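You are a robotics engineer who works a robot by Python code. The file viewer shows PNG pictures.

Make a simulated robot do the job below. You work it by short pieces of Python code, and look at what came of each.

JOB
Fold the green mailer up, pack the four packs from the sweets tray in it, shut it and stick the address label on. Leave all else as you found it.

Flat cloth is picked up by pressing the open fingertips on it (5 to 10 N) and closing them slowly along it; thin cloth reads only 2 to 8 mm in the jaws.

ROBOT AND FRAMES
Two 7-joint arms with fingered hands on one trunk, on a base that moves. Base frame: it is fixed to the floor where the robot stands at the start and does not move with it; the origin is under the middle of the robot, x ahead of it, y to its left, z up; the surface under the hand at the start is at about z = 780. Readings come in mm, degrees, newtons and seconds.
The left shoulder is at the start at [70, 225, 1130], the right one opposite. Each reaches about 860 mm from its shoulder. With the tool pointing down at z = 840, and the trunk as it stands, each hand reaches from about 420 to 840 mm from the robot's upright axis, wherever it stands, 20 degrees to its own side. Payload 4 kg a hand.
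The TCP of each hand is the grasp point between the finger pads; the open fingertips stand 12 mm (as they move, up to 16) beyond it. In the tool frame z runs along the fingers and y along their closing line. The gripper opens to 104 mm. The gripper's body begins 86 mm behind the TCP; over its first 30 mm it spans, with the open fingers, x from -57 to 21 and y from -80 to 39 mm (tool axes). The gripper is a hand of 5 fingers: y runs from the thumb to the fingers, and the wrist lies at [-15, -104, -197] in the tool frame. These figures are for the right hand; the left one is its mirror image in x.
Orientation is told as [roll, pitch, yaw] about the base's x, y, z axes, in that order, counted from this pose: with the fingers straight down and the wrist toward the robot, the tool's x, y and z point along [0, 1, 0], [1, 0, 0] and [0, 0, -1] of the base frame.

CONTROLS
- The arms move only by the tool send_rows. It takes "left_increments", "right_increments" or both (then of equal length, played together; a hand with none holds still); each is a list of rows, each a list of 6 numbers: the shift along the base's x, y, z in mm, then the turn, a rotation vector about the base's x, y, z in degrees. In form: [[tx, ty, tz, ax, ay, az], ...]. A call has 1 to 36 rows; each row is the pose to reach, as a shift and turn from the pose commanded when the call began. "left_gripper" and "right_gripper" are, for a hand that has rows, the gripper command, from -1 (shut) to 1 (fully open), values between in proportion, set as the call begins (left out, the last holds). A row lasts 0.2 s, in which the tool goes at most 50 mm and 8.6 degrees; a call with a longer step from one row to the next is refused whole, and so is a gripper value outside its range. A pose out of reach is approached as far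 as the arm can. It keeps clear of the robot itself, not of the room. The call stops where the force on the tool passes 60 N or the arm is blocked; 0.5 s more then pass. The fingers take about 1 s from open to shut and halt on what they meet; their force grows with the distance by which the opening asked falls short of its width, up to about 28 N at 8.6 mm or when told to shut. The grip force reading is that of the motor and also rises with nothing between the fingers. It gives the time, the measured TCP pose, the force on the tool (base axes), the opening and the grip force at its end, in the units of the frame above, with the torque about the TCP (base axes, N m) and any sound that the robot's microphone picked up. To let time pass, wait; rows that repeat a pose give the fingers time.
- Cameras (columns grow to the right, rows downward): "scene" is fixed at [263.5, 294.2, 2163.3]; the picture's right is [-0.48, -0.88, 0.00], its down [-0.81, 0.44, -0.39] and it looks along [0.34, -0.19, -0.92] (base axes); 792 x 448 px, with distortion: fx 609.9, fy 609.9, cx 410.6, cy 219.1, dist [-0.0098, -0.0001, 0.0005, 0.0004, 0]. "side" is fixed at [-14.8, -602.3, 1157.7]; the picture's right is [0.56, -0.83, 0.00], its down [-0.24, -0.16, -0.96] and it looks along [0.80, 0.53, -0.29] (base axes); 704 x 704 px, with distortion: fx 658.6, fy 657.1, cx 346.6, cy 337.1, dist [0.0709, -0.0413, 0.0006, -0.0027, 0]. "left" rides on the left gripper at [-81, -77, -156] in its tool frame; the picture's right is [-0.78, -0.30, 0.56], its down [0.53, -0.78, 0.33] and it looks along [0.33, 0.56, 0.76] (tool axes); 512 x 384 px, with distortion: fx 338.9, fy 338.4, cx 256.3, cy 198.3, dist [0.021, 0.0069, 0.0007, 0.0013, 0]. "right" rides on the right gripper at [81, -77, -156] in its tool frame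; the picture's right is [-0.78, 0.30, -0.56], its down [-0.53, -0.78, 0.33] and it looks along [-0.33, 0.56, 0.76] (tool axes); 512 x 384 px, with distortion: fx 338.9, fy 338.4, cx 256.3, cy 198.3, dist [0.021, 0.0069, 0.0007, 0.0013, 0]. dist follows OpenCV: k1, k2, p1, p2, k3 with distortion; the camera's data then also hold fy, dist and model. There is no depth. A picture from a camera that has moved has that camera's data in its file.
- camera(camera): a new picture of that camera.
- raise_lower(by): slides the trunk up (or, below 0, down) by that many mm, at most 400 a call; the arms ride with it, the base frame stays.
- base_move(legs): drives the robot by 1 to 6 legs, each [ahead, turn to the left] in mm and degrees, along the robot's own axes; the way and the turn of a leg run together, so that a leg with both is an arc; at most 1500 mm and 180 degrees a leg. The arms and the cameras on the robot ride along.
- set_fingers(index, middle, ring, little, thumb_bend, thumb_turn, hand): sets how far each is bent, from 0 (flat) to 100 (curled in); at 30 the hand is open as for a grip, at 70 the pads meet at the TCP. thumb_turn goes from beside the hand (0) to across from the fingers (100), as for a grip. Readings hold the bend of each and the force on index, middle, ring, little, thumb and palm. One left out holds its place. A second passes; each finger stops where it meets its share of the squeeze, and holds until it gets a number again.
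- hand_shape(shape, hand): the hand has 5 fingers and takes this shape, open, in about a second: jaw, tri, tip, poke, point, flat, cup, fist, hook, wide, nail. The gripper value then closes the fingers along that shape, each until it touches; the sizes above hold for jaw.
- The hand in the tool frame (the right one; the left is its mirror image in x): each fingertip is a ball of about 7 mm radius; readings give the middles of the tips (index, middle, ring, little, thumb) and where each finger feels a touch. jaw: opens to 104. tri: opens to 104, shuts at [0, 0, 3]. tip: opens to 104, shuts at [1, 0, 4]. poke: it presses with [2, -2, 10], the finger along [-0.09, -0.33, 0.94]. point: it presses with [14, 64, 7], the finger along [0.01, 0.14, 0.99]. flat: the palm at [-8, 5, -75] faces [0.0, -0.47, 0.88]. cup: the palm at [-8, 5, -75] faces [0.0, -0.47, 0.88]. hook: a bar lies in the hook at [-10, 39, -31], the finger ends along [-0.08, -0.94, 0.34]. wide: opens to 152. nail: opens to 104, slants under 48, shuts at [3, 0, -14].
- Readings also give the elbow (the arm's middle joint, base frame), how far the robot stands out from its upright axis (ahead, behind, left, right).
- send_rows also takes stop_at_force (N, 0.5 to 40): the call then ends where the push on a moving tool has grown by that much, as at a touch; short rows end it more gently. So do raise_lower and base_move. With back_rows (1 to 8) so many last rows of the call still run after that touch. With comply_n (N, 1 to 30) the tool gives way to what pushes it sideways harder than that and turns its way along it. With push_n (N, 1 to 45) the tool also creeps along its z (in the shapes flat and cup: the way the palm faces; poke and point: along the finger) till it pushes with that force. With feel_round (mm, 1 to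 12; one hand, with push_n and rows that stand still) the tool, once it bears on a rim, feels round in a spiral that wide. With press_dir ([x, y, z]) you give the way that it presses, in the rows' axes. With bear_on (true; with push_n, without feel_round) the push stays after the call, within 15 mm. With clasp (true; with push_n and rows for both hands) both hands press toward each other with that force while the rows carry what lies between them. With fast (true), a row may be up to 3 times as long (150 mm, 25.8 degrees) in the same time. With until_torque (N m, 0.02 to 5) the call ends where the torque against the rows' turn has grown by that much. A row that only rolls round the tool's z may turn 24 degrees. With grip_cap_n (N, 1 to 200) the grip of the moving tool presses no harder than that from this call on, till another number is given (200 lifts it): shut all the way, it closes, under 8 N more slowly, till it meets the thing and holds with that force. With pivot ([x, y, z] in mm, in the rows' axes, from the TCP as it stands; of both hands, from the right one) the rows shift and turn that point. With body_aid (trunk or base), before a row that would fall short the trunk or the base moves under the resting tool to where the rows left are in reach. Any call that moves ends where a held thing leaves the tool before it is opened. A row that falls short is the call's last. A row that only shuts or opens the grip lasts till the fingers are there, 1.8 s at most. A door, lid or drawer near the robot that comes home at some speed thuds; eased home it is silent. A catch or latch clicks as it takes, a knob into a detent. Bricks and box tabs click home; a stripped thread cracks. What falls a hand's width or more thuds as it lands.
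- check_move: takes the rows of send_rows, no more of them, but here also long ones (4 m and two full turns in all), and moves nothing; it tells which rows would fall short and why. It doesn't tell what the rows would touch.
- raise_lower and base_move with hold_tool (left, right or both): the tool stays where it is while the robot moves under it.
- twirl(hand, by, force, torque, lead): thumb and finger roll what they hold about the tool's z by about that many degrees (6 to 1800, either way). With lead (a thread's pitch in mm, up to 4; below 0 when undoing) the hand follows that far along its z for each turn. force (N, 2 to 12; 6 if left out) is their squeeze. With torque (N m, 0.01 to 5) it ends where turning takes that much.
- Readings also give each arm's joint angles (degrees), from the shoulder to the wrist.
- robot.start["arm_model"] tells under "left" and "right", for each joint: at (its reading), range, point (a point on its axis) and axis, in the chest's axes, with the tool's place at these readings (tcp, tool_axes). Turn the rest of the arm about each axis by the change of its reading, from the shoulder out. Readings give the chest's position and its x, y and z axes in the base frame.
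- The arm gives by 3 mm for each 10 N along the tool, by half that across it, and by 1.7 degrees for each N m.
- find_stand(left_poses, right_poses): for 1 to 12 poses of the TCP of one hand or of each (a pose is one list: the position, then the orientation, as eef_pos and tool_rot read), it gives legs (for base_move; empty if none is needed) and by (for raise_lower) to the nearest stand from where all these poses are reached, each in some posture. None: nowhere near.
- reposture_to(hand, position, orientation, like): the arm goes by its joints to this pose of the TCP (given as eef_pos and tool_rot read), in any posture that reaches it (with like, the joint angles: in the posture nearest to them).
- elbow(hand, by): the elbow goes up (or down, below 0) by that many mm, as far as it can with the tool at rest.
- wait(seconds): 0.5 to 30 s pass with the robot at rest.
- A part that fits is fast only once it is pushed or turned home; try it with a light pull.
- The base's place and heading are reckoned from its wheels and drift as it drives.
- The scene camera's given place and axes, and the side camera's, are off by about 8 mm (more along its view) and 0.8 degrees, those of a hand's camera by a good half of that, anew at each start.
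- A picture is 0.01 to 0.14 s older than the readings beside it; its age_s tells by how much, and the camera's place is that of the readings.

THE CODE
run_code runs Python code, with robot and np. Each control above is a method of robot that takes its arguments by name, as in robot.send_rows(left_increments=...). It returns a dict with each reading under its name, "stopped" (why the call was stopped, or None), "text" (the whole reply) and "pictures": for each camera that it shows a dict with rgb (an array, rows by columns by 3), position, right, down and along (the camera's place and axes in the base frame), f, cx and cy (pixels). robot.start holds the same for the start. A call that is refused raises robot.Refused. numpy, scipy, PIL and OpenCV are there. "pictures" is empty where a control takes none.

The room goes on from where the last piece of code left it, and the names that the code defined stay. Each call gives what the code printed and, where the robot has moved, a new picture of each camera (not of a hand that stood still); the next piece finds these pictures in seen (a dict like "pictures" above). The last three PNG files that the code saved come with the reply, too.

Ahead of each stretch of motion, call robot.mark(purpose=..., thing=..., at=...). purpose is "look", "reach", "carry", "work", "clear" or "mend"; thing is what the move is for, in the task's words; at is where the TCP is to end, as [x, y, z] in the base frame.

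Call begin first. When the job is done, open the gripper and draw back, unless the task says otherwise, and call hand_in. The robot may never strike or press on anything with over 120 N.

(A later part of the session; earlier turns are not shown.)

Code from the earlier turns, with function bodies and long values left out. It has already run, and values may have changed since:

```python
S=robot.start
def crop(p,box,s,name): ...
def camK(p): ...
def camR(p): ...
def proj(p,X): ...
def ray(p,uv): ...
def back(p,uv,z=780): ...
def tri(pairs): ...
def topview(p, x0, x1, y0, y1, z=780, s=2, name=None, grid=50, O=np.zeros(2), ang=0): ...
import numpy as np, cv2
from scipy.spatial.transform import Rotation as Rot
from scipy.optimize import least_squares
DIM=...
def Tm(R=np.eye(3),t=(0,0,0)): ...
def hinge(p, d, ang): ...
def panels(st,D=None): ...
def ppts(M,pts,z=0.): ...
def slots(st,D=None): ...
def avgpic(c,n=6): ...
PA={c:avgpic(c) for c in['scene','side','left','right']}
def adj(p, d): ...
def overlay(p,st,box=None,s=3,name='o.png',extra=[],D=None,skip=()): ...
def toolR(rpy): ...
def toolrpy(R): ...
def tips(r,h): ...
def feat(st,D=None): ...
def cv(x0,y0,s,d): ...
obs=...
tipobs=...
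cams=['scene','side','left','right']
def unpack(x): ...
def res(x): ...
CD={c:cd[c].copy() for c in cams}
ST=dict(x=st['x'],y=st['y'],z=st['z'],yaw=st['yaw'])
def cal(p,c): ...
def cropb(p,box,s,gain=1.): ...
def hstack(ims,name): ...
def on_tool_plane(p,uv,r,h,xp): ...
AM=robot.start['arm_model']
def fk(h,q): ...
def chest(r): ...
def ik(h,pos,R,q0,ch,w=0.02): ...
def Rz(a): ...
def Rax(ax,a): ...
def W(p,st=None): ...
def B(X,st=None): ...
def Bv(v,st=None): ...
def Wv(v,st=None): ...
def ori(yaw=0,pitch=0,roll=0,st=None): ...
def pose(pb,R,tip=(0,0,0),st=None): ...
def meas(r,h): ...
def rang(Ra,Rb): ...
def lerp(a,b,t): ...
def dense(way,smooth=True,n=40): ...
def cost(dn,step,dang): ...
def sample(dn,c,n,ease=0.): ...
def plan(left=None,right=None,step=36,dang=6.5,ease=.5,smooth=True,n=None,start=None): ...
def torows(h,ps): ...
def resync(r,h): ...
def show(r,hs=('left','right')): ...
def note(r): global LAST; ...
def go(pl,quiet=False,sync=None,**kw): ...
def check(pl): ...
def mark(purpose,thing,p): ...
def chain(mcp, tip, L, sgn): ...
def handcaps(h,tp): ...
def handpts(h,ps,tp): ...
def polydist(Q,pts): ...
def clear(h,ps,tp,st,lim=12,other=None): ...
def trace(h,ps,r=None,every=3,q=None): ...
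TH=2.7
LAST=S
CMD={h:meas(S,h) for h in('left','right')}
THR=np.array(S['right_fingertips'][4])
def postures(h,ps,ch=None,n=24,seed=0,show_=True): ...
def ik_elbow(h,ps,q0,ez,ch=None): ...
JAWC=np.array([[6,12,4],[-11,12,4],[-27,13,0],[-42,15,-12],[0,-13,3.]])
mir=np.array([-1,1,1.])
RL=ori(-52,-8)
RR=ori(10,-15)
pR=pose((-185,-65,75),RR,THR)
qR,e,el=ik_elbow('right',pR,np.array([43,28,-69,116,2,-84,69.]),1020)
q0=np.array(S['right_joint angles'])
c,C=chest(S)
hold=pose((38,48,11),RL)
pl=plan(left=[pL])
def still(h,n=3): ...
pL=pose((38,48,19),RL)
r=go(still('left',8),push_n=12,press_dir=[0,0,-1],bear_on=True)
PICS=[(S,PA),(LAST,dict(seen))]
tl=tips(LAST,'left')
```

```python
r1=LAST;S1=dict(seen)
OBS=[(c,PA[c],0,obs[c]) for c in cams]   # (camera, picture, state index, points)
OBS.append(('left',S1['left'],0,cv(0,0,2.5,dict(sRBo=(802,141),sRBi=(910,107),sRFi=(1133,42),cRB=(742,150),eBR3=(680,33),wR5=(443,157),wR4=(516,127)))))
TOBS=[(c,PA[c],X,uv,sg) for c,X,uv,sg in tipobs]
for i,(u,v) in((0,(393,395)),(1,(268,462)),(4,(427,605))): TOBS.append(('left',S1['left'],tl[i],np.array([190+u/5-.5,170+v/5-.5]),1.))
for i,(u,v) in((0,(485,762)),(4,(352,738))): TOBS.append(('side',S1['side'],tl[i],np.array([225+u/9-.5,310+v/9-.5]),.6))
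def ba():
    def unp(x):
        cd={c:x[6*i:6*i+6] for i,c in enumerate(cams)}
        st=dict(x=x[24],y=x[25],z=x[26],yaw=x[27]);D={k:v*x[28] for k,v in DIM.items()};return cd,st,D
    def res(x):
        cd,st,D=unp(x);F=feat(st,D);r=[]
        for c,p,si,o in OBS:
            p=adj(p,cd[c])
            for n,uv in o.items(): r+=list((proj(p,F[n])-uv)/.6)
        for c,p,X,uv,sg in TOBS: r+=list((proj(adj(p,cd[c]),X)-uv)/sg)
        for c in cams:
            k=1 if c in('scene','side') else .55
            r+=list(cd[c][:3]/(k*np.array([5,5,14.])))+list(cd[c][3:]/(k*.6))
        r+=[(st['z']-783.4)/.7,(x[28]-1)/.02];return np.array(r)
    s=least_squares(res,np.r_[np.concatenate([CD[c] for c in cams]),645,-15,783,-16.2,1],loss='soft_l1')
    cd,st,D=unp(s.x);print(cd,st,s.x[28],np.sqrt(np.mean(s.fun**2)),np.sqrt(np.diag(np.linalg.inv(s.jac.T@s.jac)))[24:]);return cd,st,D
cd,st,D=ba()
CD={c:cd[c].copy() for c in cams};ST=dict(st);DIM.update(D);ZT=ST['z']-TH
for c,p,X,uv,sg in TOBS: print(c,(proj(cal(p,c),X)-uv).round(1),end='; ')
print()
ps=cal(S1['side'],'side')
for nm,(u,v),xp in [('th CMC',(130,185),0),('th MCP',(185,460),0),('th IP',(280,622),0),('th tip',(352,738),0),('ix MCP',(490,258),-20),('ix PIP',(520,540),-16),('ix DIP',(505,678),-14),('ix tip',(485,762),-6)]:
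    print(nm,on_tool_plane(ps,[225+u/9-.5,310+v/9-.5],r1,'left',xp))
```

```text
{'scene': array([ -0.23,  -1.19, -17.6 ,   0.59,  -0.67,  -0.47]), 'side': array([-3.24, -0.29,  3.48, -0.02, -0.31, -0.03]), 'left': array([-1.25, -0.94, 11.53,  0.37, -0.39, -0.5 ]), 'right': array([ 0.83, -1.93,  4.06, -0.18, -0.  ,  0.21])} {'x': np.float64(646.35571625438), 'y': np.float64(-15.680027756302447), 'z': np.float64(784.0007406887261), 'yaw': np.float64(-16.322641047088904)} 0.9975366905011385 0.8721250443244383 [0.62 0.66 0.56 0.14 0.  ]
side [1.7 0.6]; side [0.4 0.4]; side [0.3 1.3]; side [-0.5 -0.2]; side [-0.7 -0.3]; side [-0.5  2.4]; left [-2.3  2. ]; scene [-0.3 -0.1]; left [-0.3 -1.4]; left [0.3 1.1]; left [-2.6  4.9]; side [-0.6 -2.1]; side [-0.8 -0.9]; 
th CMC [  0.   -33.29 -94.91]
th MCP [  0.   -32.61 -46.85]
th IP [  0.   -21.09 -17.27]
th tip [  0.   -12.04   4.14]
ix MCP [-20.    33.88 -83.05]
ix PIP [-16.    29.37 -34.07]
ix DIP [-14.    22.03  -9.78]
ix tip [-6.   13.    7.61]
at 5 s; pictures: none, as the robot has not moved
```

```python
def jawtips(g,h='right'):
    # gripper value -> tips (right hand), interpolated between measured open and nearly shut
    t=(1-g)/1.8;o=np.array(S['right_fingertips']);c=np.array(r1['left_fingertips'])*mir
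    T=o+(c-o)*t;T[:,2]+=4*t*(1-t)*np.array([3,3,3,3,2.5]);return T if h=='right' else T*mir
G=-0.42;TP=jawtips(G);print(TP)
RR=ori(3,-45)
pend=pose((-168,-75,8),RR,TP[4]);qe,e,el=ik_elbow('right',pend,qR,990);print(qe,e,el)
pR=pose((-205,-95,85),ori(3,-35),THR);qR,e,el=ik_elbow('right',pR,qe,1020);print(qR,e,el)
q0=np.array(LAST['right_joint angles']);c,C=chest(LAST)
for t in np.linspace(0,1,9):
    p,R,pts=fk('right',q0+(qR-q0)*t);print((p+c).round(),toolrpy(R).round(),(pts[3]+c).round(),(pts[5]+c).round(),clear('right',(p+c,R),S['right_fingertips'],ST,other=('left',meas(LAST,'left'),LAST['left_fingertips'])))
mark('reach','green mailer',pend[0])
r=note(robot.reposture_to(hand='right',position=[float(x) for x in pR[0]],orientation=[float(x) for x in toolrpy(pR[1])],like=[float(x) for x in qR]))
CMD['right']=pR;show(r)
```

```text
[[  5.98  22.31   5.9 ]
 [-11.22  21.74   5.93]
 [-27.18  23.15   2.7 ]
 [-42.95  24.16 -12.06]
 [  0.22 -22.71   4.04]]
[  54.96   18.11 -107.29  113.53  -28.68 -115.    104.41] 1.755416581692433 [ 326.85 -309.26  939.98]
[  49.26   22.77  -81.6   130.51  -22.3  -115.     80.15] 4.721934155502956 [ 306.87 -334.26  926.97]
[ 427. -333. 1043.] [-0.  0. -0.] [  62. -499. 1313.] [ 323. -348. 1241.] []
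[ 423. -378.  991.] [-1.  2. -6.] [  61. -534. 1246.] [ 324. -378. 1191.] []
[ 423. -393.  933.] [ -3.   3. -10.] [  73. -552. 1174.] [ 329. -381. 1136.] []
[ 430. -381.  880.] [ -5.   3. -13.] [  98. -553. 1104.] [ 338. -358. 1083.] []
[ 444. -344.  841.] [ -7.   1. -13.] [ 133. -537. 1041.] [ 347. -311. 1039.] []
[ 462. -287.  822.] [ -9.  -4. -13.] [ 177. -505.  990.] [ 349. -247. 1011.] []
[ 478. -217.  828.] [ -9. -12. -11.] [ 223. -458.  953.] [ 339. -174.  998.] []
[ 483. -139.  856.] [ -6. -23. -11.] [ 268. -401.  932.] [ 314. -100.  997.] []
[470. -61. 903.] [  1. -35. -12.] [ 307. -334.  927.] [ 273.  -35. 1004.] []
t 9.4 stopped: None ['left_touch: [-, -, -, -, [-2.7, -15.8, 12.0]]']
  left tcp [37.  48.2 13.5] rpy [  0.   -8.  -51.6] err [-0.3 -0.   3.3] 0.2 F [-2.4  1.7 11. ] ff [0.0, 0.0, 0.0, 0.1, 11.2, 0.1] gap 10.8
    ix [40.4 34.3 11.1] mid [53.4 45.7 11.4] th [28.9 58.   9.8] q [ 63.   7. -48.  40.  80. -60. -55.] elb [369. 253. 989.]
  right tcp [-158.5  -93.1  122. ] rpy [ -0.1 -34.8   3. ] err [-0.7 -0.3  1.6] 0.2 F [ 0.   0.2 -0.4] ff [0.0, 0.0, 0.0, 0.1, 0.0, 0.1] gap 103.6
    ix [-109.1  -84.6  153.1] mid [-107.1 -101.3  152. ] th [-205.8  -95.3   86.8] q [  41.   20.  -75.  130.  -29. -114.   72.] elb [ 286. -319.  898.]
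at 9 s; pictures: scene, right, side
```

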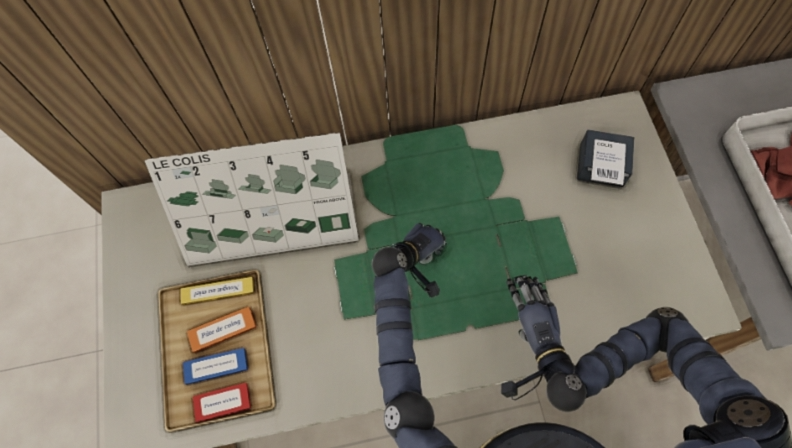

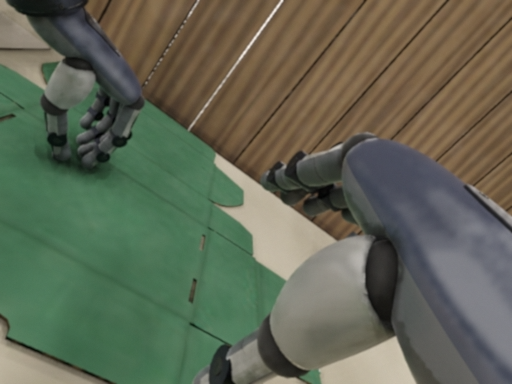

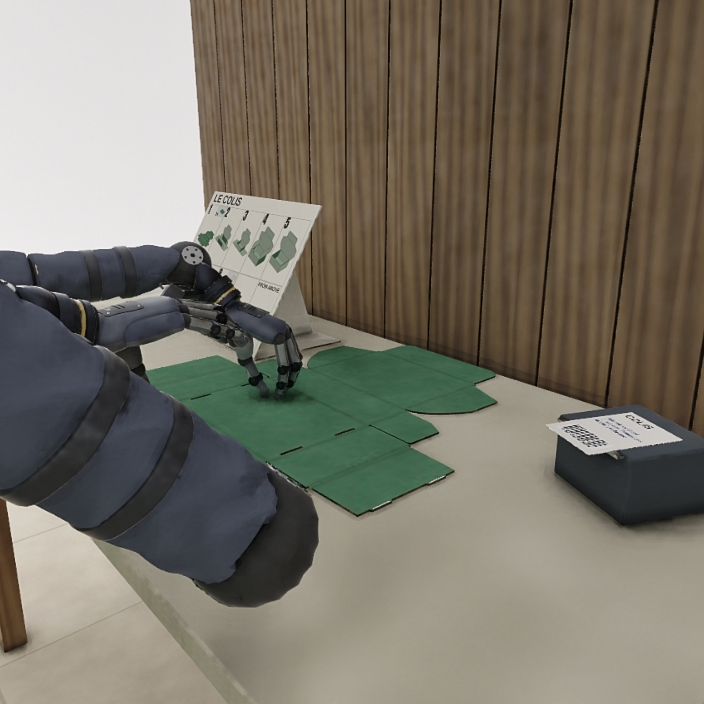

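```python
PICS.append((LAST,dict(seen)))
for yw in (10,25,35):
    RR=ori(yw,-45);pend=pose((-170,-85,12),RR,TP[4])
    way=[pend]+[pose((-82-78*np.cos(np.radians(t)),-85,7+78*np.sin(np.radians(t))),RR,TP[4]) for t in(0,30,60,90,130)]
    pl=plan(right=way,step=20);print('yaw',yw);trace('right',pl['right'],every=3)
    print(robot.check_move(right_increments=torows('right',pl['right']))['text'][:300])
    print([clear('right',w,TP,ST,other=('left',meas(LAST,'left'),LAST['left_fingertips'])) for w in way])
overlay(cal(seen['right'],'right'),ST,(0,0,340,384),3,'b.png',extra=list(tips(LAST,'left'))+list(tips(LAST,'right')))
```

```text
yaw 10
right 0 [  35.   19.  -71.  129.  -35. -109.   68.] 0.0 0.0 elb [ 256. -315.  873.] wr [270. -29. 993.]
right 3 [ 31.  23. -77. 124. -42. -99.  76.] 0.0 0.0 elb [ 232. -333.  864.] wr [264. -32. 933.]
right 6 [ 31.  26. -80. 118. -47. -91.  83.] 0.0 0.0 elb [ 227. -353.  870.] wr [273. -47. 890.]
right 9 [ 36.  27. -74. 122. -39. -91.  77.] 0.0 0.0 elb [ 252. -357.  889.] wr [304. -56. 942.]
right 12 [ 40.  29. -70. 116. -32. -84.  78.] 0.0 0.0 elb [ 268. -365.  907.] wr [358. -72. 952.]
right 15 [ 41.  29. -69. 109. -31. -78.  81.] 0.0 0.0 elb [ 271. -367.  912.] wr [391. -81. 935.]
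every row is in reach
right fingertips at the last pose, as now bent (base frame): [[649.0, -89.0, 909.0], [648.0, -106.0, 909.0], [643.0, -122.0, 911.0], [627.0, -136.0, 923.0], [565.0, -86.0, 827.0]]
[['th-front:10', 'th-table:7'], ['th-front:0', 'th-table:2'], [], [], [], []]
yaw 25
right 0 [  36.   20.  -72.  129.  -34. -108.   69.] 0.0 0.0 elb [ 259. -320.  877.] wr [270. -32. 994.]
right 3 [ 33.  27. -78. 127. -38. -94.  77.] 0.0 0.0 elb [ 236. -357.  878.] wr [263. -53. 938.]
right 6 [ 33.  36. -83. 121. -45. -74.  89.] 0.0 0.0 elb [ 222. -404.  899.] wr [276. -98. 878.]
right 9 [ 39.  38. -79. 126. -35. -75.  83.] 0.0 0.0 elb [ 244. -410.  920.] wr [ 298. -105.  934.]
right 12 [ 44.  39. -75. 122. -27. -69.  82.] 0.0 0.0 elb [ 261. -417.  943.] wr [ 349. -120.  953.]
right 15 [ 46.  39. -74. 114. -26. -62.  85.] 0.0 0.0 elb [ 266. -417.  948.] wr [ 388. -131.  941.]
right 16 [ 46.  39. -74. 112. -26. -60.  85.] 0.0 0.0 elb [ 267. -416.  948.] wr [ 396. -134.  935.]
every row is in reach
right fingertips at the last pose, as now bent (base frame): [[647.0, -74.0, 909.0], [651.0, -91.0, 909.0], [650.0, -108.0, 911.0], [638.0, -125.0, 923.0], [565.0, -93.0, 827.0]]
[['th-front:10', 'th-table:7'], ['th-front:0', 'th-table:2'], [], [], [], []]
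yaw 35
right 0 [  36.   21.  -73.  130.  -33. -108.   70.] 0.0 0.0 elb [ 261. -324.  880.] wr [270. -34. 994.]
right 3 [ 34.  31. -79. 128. -36. -88.  78.] 0.0 0.0 elb [ 236. -377.  889.] wr [264. -71. 935.]
right 6 [ 34.  42. -84. 123. -45. -61.  91.] 0.0 0.0 elb [ 217. -431.  919.] wr [ 280. -130.  877.]
right 9 [ 41.  44. -81. 127. -33. -62.  86.] 0.0 0.0 elb [ 237. -440.  945.] wr [ 305. -137.  930.]
right 12 [ 48.  45. -78. 122. -25. -55.  85.] 0.0 0.0 elb [ 254. -445.  968.] wr [ 357. -152.  953.]
right 15 [ 49.  44. -77. 113. -25. -48.  88.] 0.0 0.0 elb [ 261. -441.  971.] wr [ 399. -164.  941.]
right 16 [ 49.  44. -77. 111. -26. -46.  89.] 0.0 0.0 elb [ 262. -439.  970.] wr [ 407. -167.  935.]
every row is in reach
right fingertips at the last pose, as now bent (base frame): [[643.0, -65.0, 909.0], [650.0, -80.0, 909.0], [653.0, -97.0, 911.0], [644.0, -116.0, 923.0], [566.0, -97.0, 827.0]]
[['th-front:10', 'th-table:7'], ['th-front:0', 'th-table:2'], [], [], [], []]
at 9 s; pictures: scene, side, b.png
```

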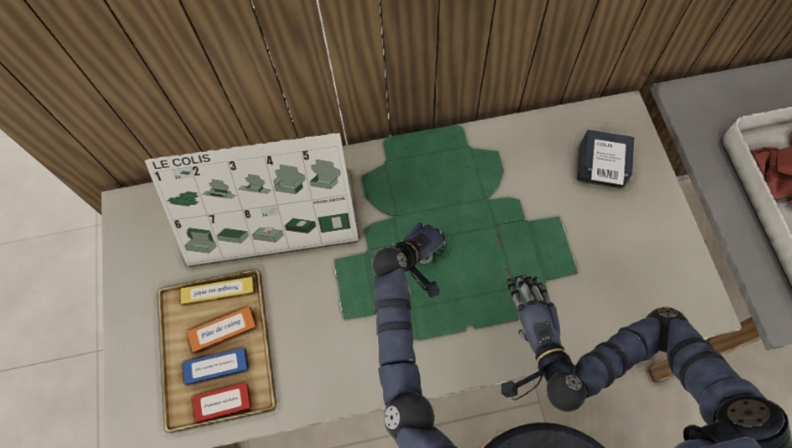

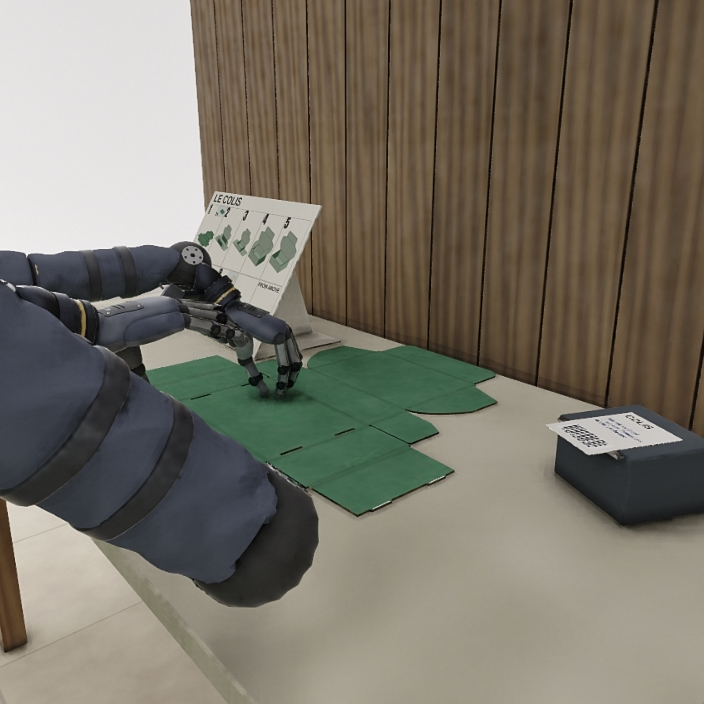

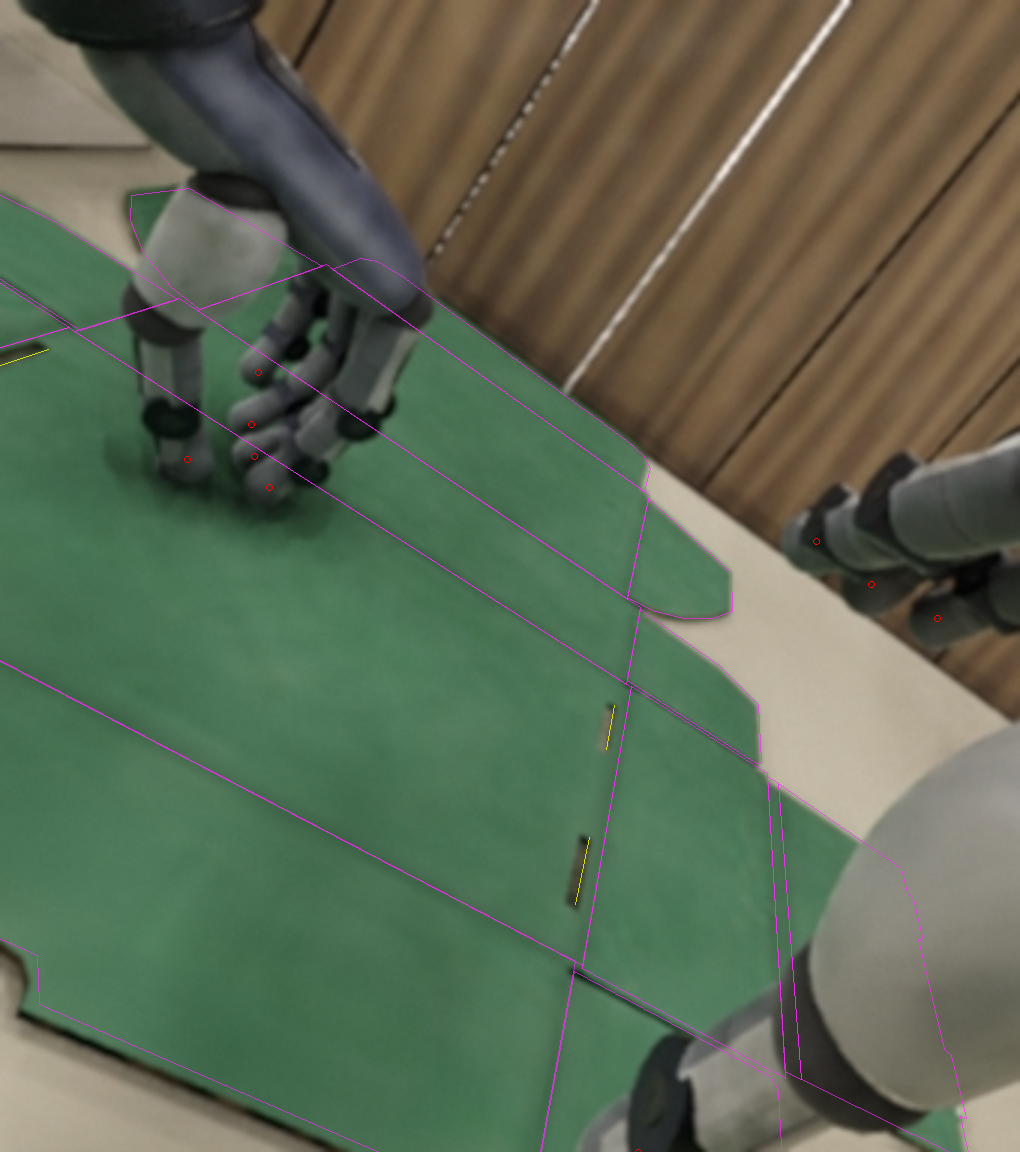

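```python
r2,S2=PICS[-1]
OBS.append(('right',S2['right'],0,cv(0,0,3,dict(sRBo=(612,706),sRBi=(604,752),sRFi=(586,837),sRFo=(573,907),cRF=(570,970),wR5=(731,570),wR4=(732,610),eBR3=(758,703),wL5=(126,193)))))
tl2=tips(r2,'left');tr2=tips(r2,'right')
for X,(u,v) in((tl2[4],(184,456)),(tl2[0],(268,486)),(tl2[3],(256,366)),(tr2[0],(810,543)),(tr2[1],(871,586)),(tr2[2],(935,620))): TOBS.append(('right',S2['right'],X,np.array([u/3-.5,v/3-.5]),1.2))
cd,st,D=ba();CD={c:cd[c].copy() for c in cams};ST=dict(st);DIM.update(D);ZT=ST['z']-TH
print(B(back(cal(S2['right'],'right'),[[20/3-.5,1010/3-.5],[200/3-.5,1088/3-.5],[330/3-.5,1143/3-.5]],ST['z'])))
RR=ori(22,-45);pend=pose((-174,-85,14),RR,TP[4])
mark('reach','green mailer',pend[0])
r=go(plan(right=[pend],step=22),right_gripper=G);print(r['right_fingertips'],r['right_bend'])
```

```text
{'scene': array([  0.01,  -0.86, -17.86,   0.59,  -0.69,  -0.53]), 'side': array([-2.73, -0.29,  3.31, -0.03, -0.34, -0.08]), 'left': array([-1.16, -0.69, 11.96,  0.37, -0.4 , -0.57]), 'right': array([ 2.31, -2.22,  4.78, -0.2 , -0.15,  0.17])} {'x': np.float64(646.5228269317472), 'y': np.float64(-15.605408602250945), 'z': np.float64(783.568602698229), 'yaw': np.float64(-16.24632194372509)} 1.0004244904808999 2.432202988140975 [0.51 0.49 0.44 0.1  0.  ]
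[[-159.08  -10.51    0.  ]
 [-159.39  -46.63    0.  ]
 [-159.18  -75.27    0.  ]]
t 10.8 stopped: None ['left_touch: [-, -, -, -, [-2.8, -16.3, 12.2]]']
  right tcp [-162.2  -79.1   32.5] rpy [ -0.1 -45.3  22.1] err [-0.5  1.1 -0.4] 0.3 F [-0.4 -1.2 -0.4] ff [0.0, 0.1, 0.0, 0.0, 0.1, 0.0] gap 31.7
    ix [-146.6  -66.1   45.8] mid [-140.4  -82.5   46.6] th [-175.6  -85.1   13.2] q [ 33.  34. -86. 122. -46. -81.  88.] elb [ 229. -390.  890.]
[[6.2, 23.0, 4.4], [-11.3, 23.3, 3.5], [-27.2, 23.1, -0.3], [-43.0, 25.5, -12.3], [-0.5, -24.1, 3.1]] [58.0, 58.0, 58.0, 57.0, 58.0, 100.0]
at 11 s; pictures: scene, right, side
```

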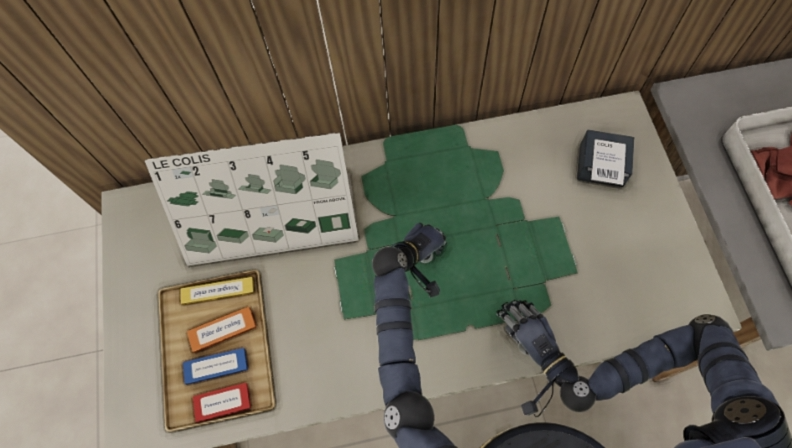

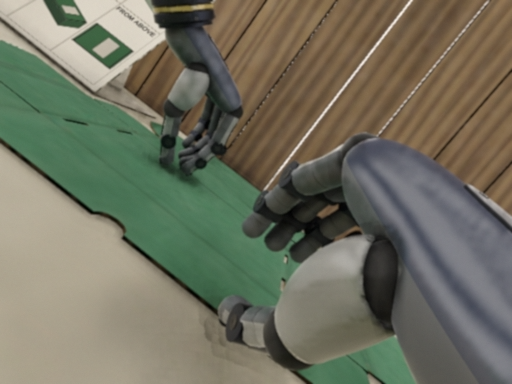

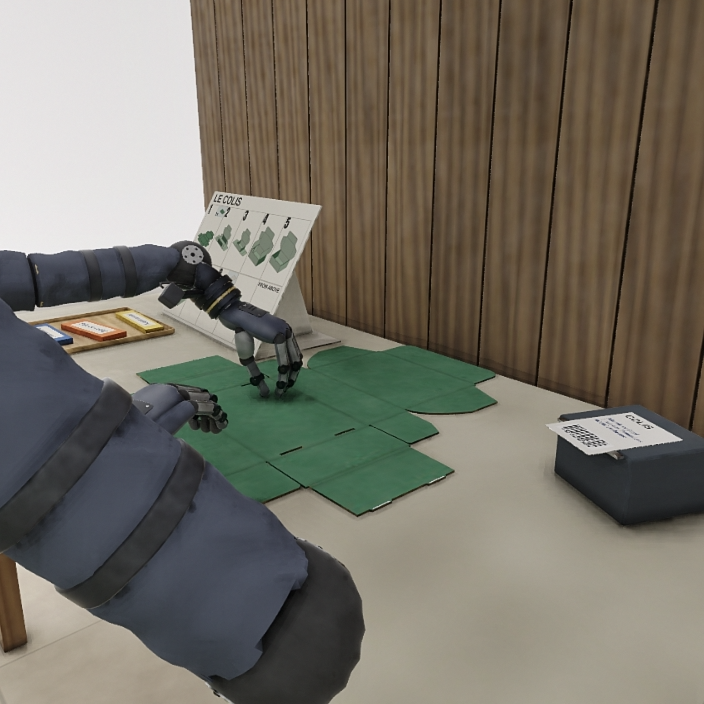

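```python
def rel(h,d,R=None):
    p,R0_=CMD[h];return (p+Wv(d),R0_ if R is None else R)
def line(h,d,n): return {h:[rel(h,np.array(d,float)*(i+1)/n) for i in range(n)]}
def touchw(r,h):
    import re
    l=[x for x in r['text'].split('\n') if x.startswith(h+'_touch')]
    if not l: return None
    v=eval(re.sub(r'-(?=[,\]])','None',l[0].split(':',1)[1]));p,R=meas(r,h)
    return [None if x is None else B(p+R@np.array(x)).round(1) for x in v]
mark('work','green mailer',CMD['right'][0]+Wv([18,0,-6]))
pl=line('right',(6,0,-4),3);pl['right']+=[pl['right'][-1]]*3
r=go(pl,push_n=3,press_dir=[0,0,-1]);print(touchw(r,'right'),r['right_fingertips'][4],r.get('right_mean force'))
```

```text
t 12.5 stopped: None ['left_touch: [-, -, -, -, [-2.7, -15.8, 11.5]]', 'right_touch: [-, -, -, -, [4.2, -23.6, 12.3]]']
  right tcp [-156.7  -79.6   21.4] rpy [ -0.  -45.3  22. ] err [-0.1  0.1  0.4] 0.0 F [0.2 1.1 1.9] ff [0.0, 0.0, 0.1, 0.0, 1.5, 0.0] gap 29.3
    ix [-141.8  -67.1   34.4] mid [-135.9  -82.6   34. ] th [-168.2  -84.5    4.1] q [ 33.  34. -86. 120. -47. -79.  89.] elb [ 226. -393.  891.]
[None, None, None, None, array([-165.6,  -78.7,   -4. ])] [-0.2, -21.1, 3.3] [-0.15, 0.13, 1.25]
at 12 s; pictures: scene, right, side
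```

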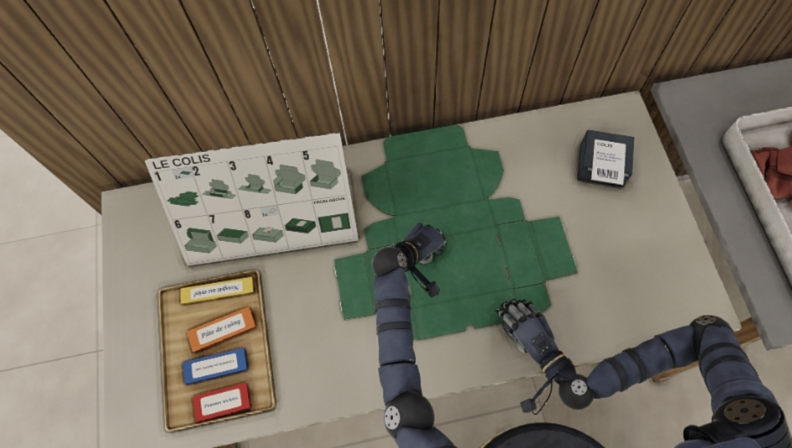

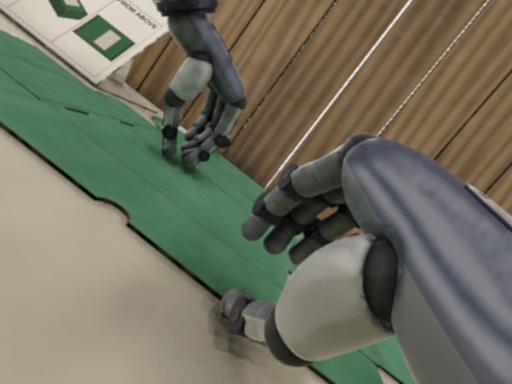

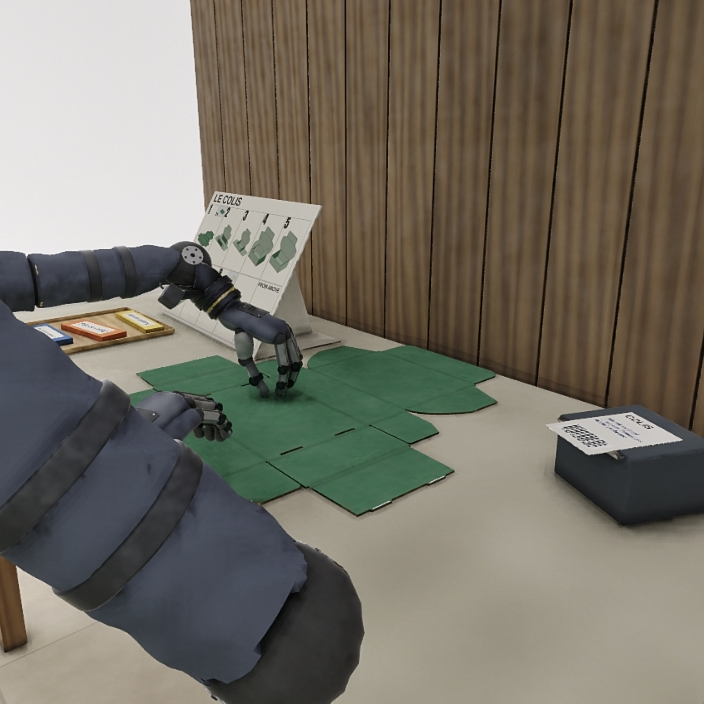

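```python
r=go(line('right',(7,0,0),6),push_n=3,press_dir=[0,0,-1]);print(touchw(r,'right'),r['right_fingertips'][4],r.get('right_mean force'));show(r,['left'])
def lookR(c='right',box=(170,250,300,370),s=8,name='a.png'):
    p=robot.camera(camera=c)['pictures'][c];cropb(p,box,s,1.4).save(name);return p
lookR();
```

```text
t 14.2 stopped: None ['left_touch: [-, -, -, -, [-3.3, -15.7, 11.6]]', 'right_touch: [-, -, -, -, [0.6, -26.8, 12.0]]']
  right tcp [-151.2  -78.4   23.6] rpy [  0.3 -45.   22. ] err [-1.1 -0.3  1.3] 0.0 F [-3.6 -0.2  4.8] ff [0.0, 0.0, 0.1, 0.1, 7.0, 0.0] gap 31.8
    ix [-136.3  -65.9   36.5] mid [-130.3  -81.4   36. ] th [-166.3  -83.4    4. ] q [ 33.  34. -85. 120. -46. -78.  89.] elb [ 228. -391.  888.]
[None, None, None, None, array([-161.2,  -81.7,   -3.8])] [1.0, -25.1, 2.7] None
t 14.2 stopped: None ['left_touch: [-, -, -, -, [-3.3, -15.7, 11.6]]', 'right_touch: [-, -, -, -, [0.6, -26.8, 12.0]]']
  left tcp [35.6 48.2 13.3] rpy [  0.1  -8.2 -51.7] err [-1.5  0.1  2.7] 0.3 F [-0.7  1.7 10.7] ff [0.1, 0.0, 0.0, 0.0, 11.0, 0.1] gap 9.5
    ix [39.  34.2 11. ] mid [52.1 45.6 11.3] th [27.4 57.9  8.8] q [ 63.   7. -48.  40.  80. -60. -55.] elb [368. 252. 994.]
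at 14 s; pictures: scene, right, side, a.png
```

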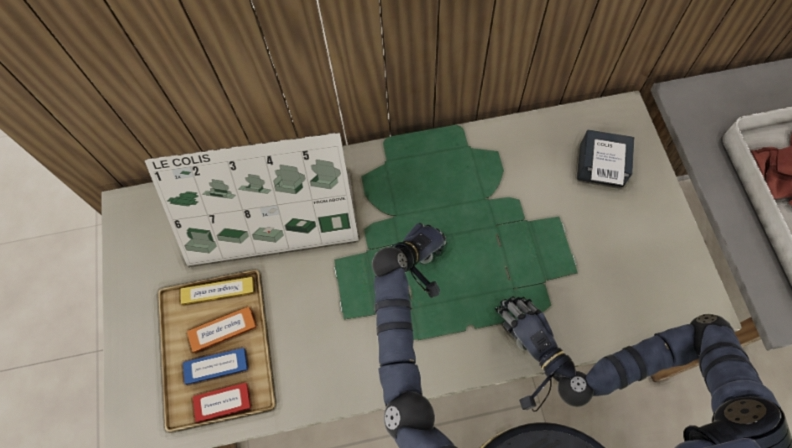

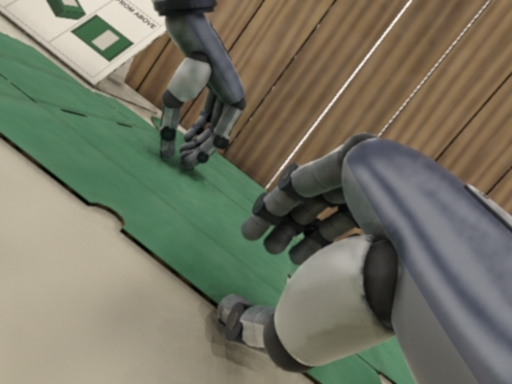

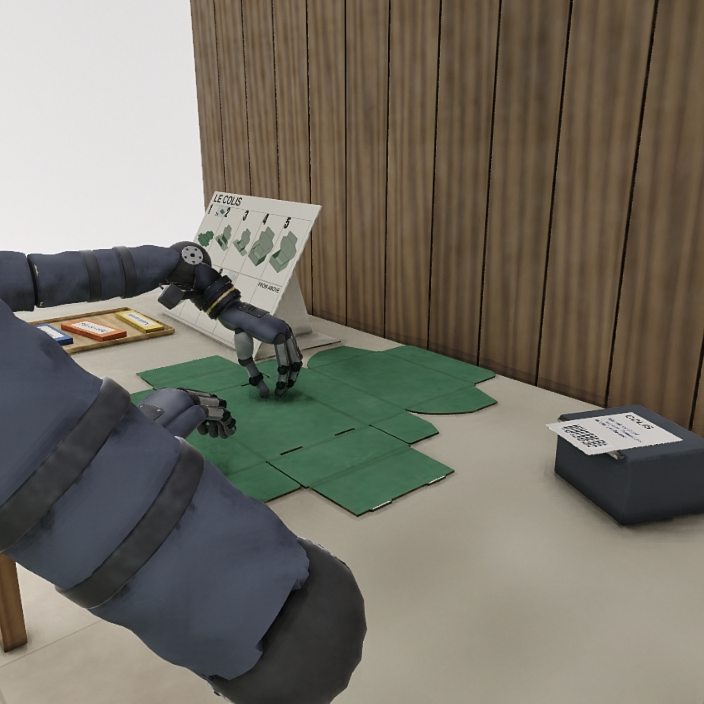

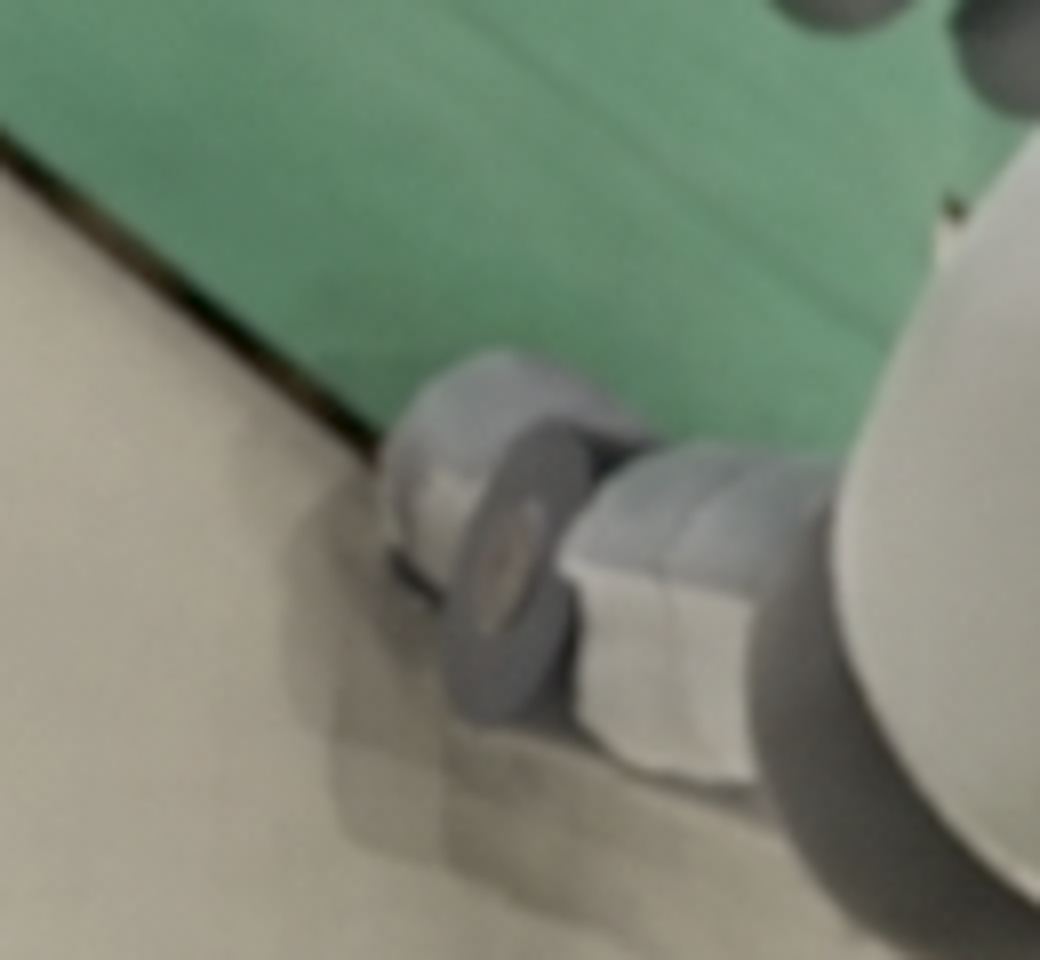

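```python
pl=line('right',(5,0,0),5);pl['right']+=[pl['right'][-1]]*2
r=go(pl,push_n=3,press_dir=[0,0,-1]);print(touchw(r,'right'),r['right_fingertips'][4],Bv(r.get('right_mean force')));show(r,['left'])
lookR();
```

```text
t 15.9 stopped: None ['left_touch: [-, -, -, -, [-3.2, -15.3, 12.0]]', 'right_touch: [-, -, -, -, [-3.5, -26.6, 11.4]]']
  right tcp [-146.4  -78.7   25.3] rpy [  0.2 -44.8  21.8] err [-1.  -0.3  0.5] 0.0 F [-4.4 -0.8  0.6] ff [0.0, 0.1, 0.0, 0.0, 5.8, 0.0] gap 30.1
    ix [-131.4  -66.2   38.2] mid [-125.4  -81.7   37.7] th [-159.8  -84.8    6.3] q [ 34.  34. -84. 120. -45. -78.  89.] elb [ 225. -393.  896.]
[None, None, None, None, array([-155.1,  -85.9,   -1.5])] [-0.7, -23.9, 3.1] [-5.7  -0.65  2.68]
t 15.9 stopped: None ['left_touch: [-, -, -, -, [-3.2, -15.3, 12.0]]', 'right_touch: [-, -, -, -, [-3.5, -26.6, 11.4]]']
  left tcp [37.  48.1 13.4] rpy [  0.2  -8.2 -51.7] err [-0.2 -0.   2.8] 0.3 F [ 1.7  1.  12.4] ff [0.0, 0.1, 0.0, 0.1, 12.1, 0.1] gap 9.9
    ix [40.4 34.1 11.1] mid [53.5 45.5 11.4] th [30.3 58.3  8.8] q [ 63.   7. -48.  40.  80. -60. -56.] elb [368. 252. 994.]
at 16 s; pictures: scene, right, side, a.png
```

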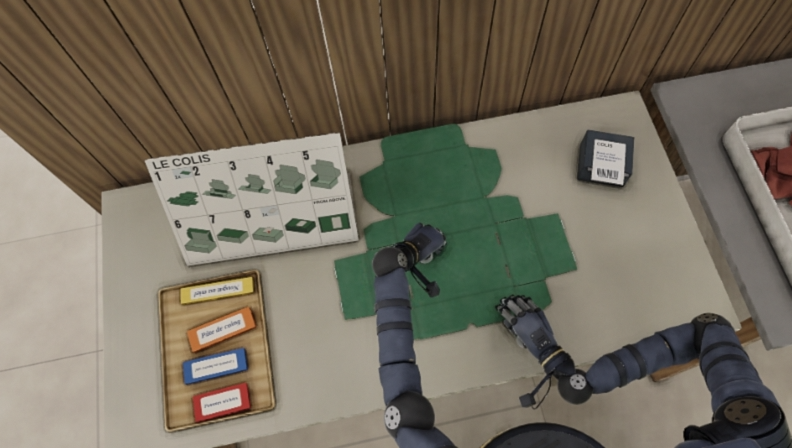

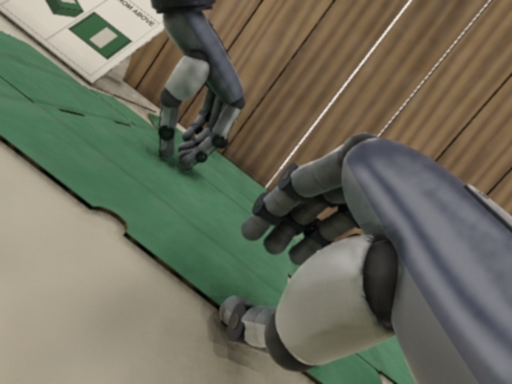

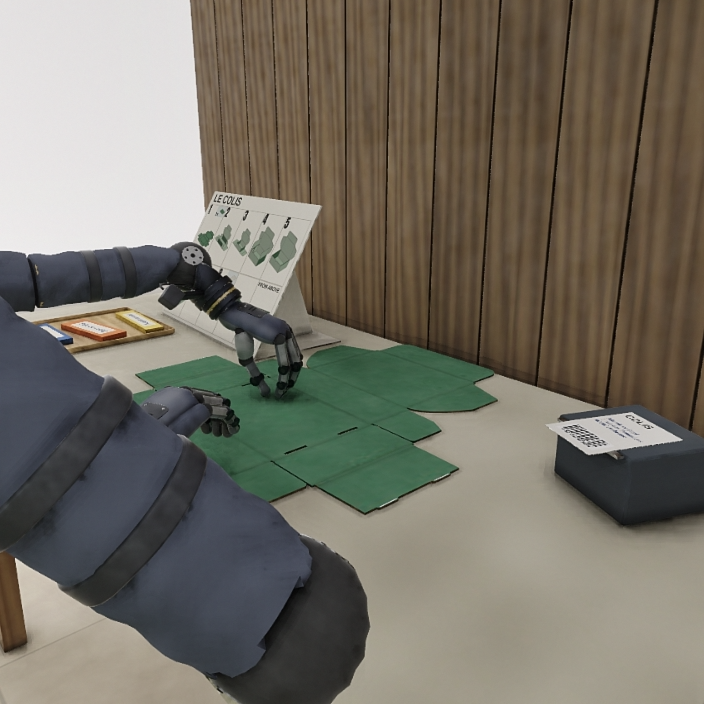

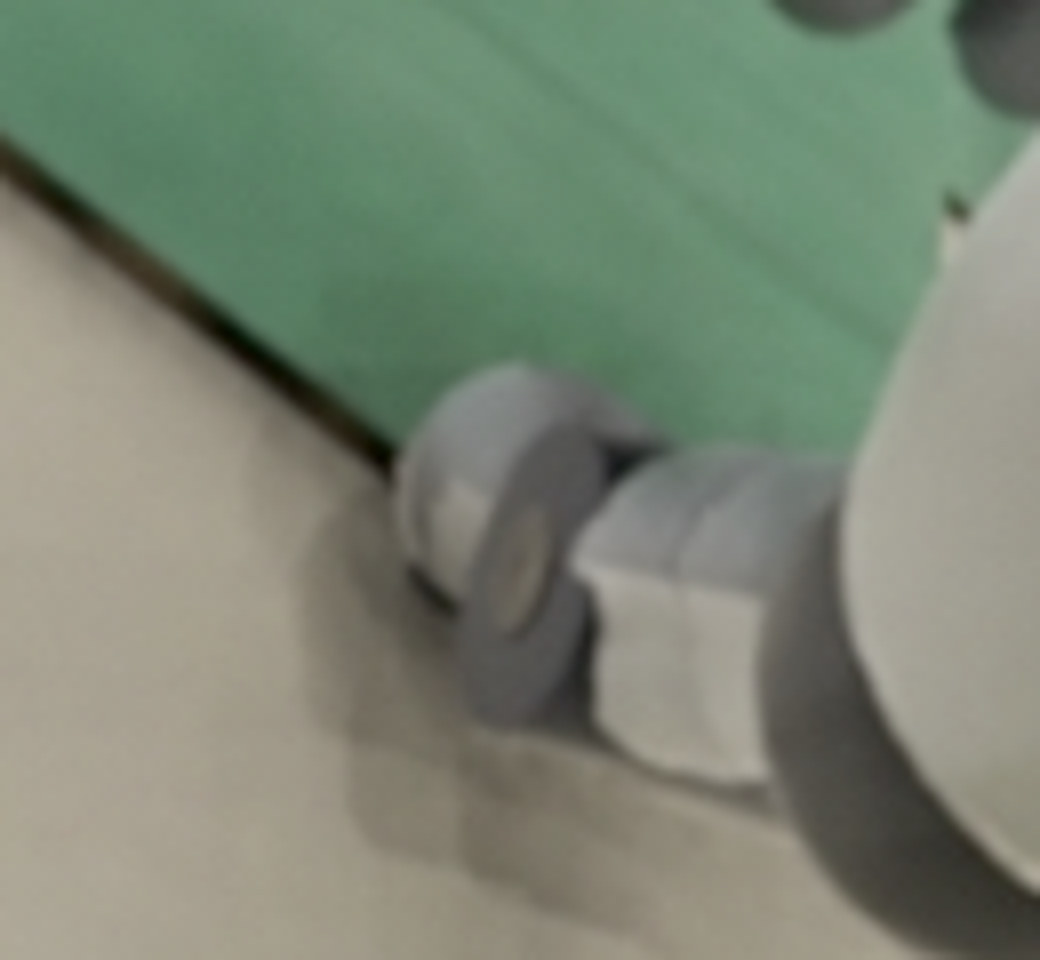

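```python
def arcrel(h,Rr,t0,t1,n,inward,bias=0.,lead=0.):
    out=[];d=np.array(inward,float)
    for i in range(1,n+1):
        t=np.radians(t0+(t1-t0)*i/n);a=np.radians(t0);rr=Rr-bias*i/n
        out.append(rel(h,d*(Rr*np.cos(a)-rr*np.cos(t))+np.array([0,0,rr*np.sin(t)-Rr*np.sin(a)])))
    return {h:out}
mark('work','green mailer',CMD['right'][0]+Wv([4,0,20]))
r=go(arcrel('right',76.4,0,16,6,(1,0,0),bias=1.5));print(touchw(r,'right'),r['right_fingertips'][4]);show(r,['left'])
lookR(box=(0,100,340,384),s=3.5);
```

```text
t 17.6 stopped: None ['left_touch: [-, -, -, -, [-2.5, -15.9, 12.0]]']
  right tcp [-139.6  -79.    45.4] rpy [ -0.  -45.1  21.9] err [ 1.4 -0.6 -0.1] 0.3 F [-0.1  0.2  0.1] ff [0.1, 0.0, 0.0, 0.0, 0.0, 0.0] gap 30.0
    ix [-124.7  -66.5   58.3] mid [-118.7  -82.    57.9] th [-152.4  -84.6   27.4] q [ 35.  35. -83. 122. -42. -78.  86.] elb [ 235. -395.  898.]
None [-0.4, -22.6, 2.8]
t 17.6 stopped: None ['left_touch: [-, -, -, -, [-2.5, -15.9, 12.0]]']
  left tcp [38.2 47.9 13.7] rpy [  0.2  -8.4 -51.9] err [ 1.  -0.2  3.1] 0.5 F [ 2.7  0.9 12.4] ff [0.0, 0.0, 0.0, 0.0, 12.6, 0.0] gap 9.1
    ix [41.6 33.9 11.4] mid [54.6 45.3 11.7] th [31.2 58.3  9.1] q [ 63.   7. -48.  40.  80. -60. -56.] elb [368. 252. 994.]
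at 18 s; pictures: scene, right, side, a.png
```

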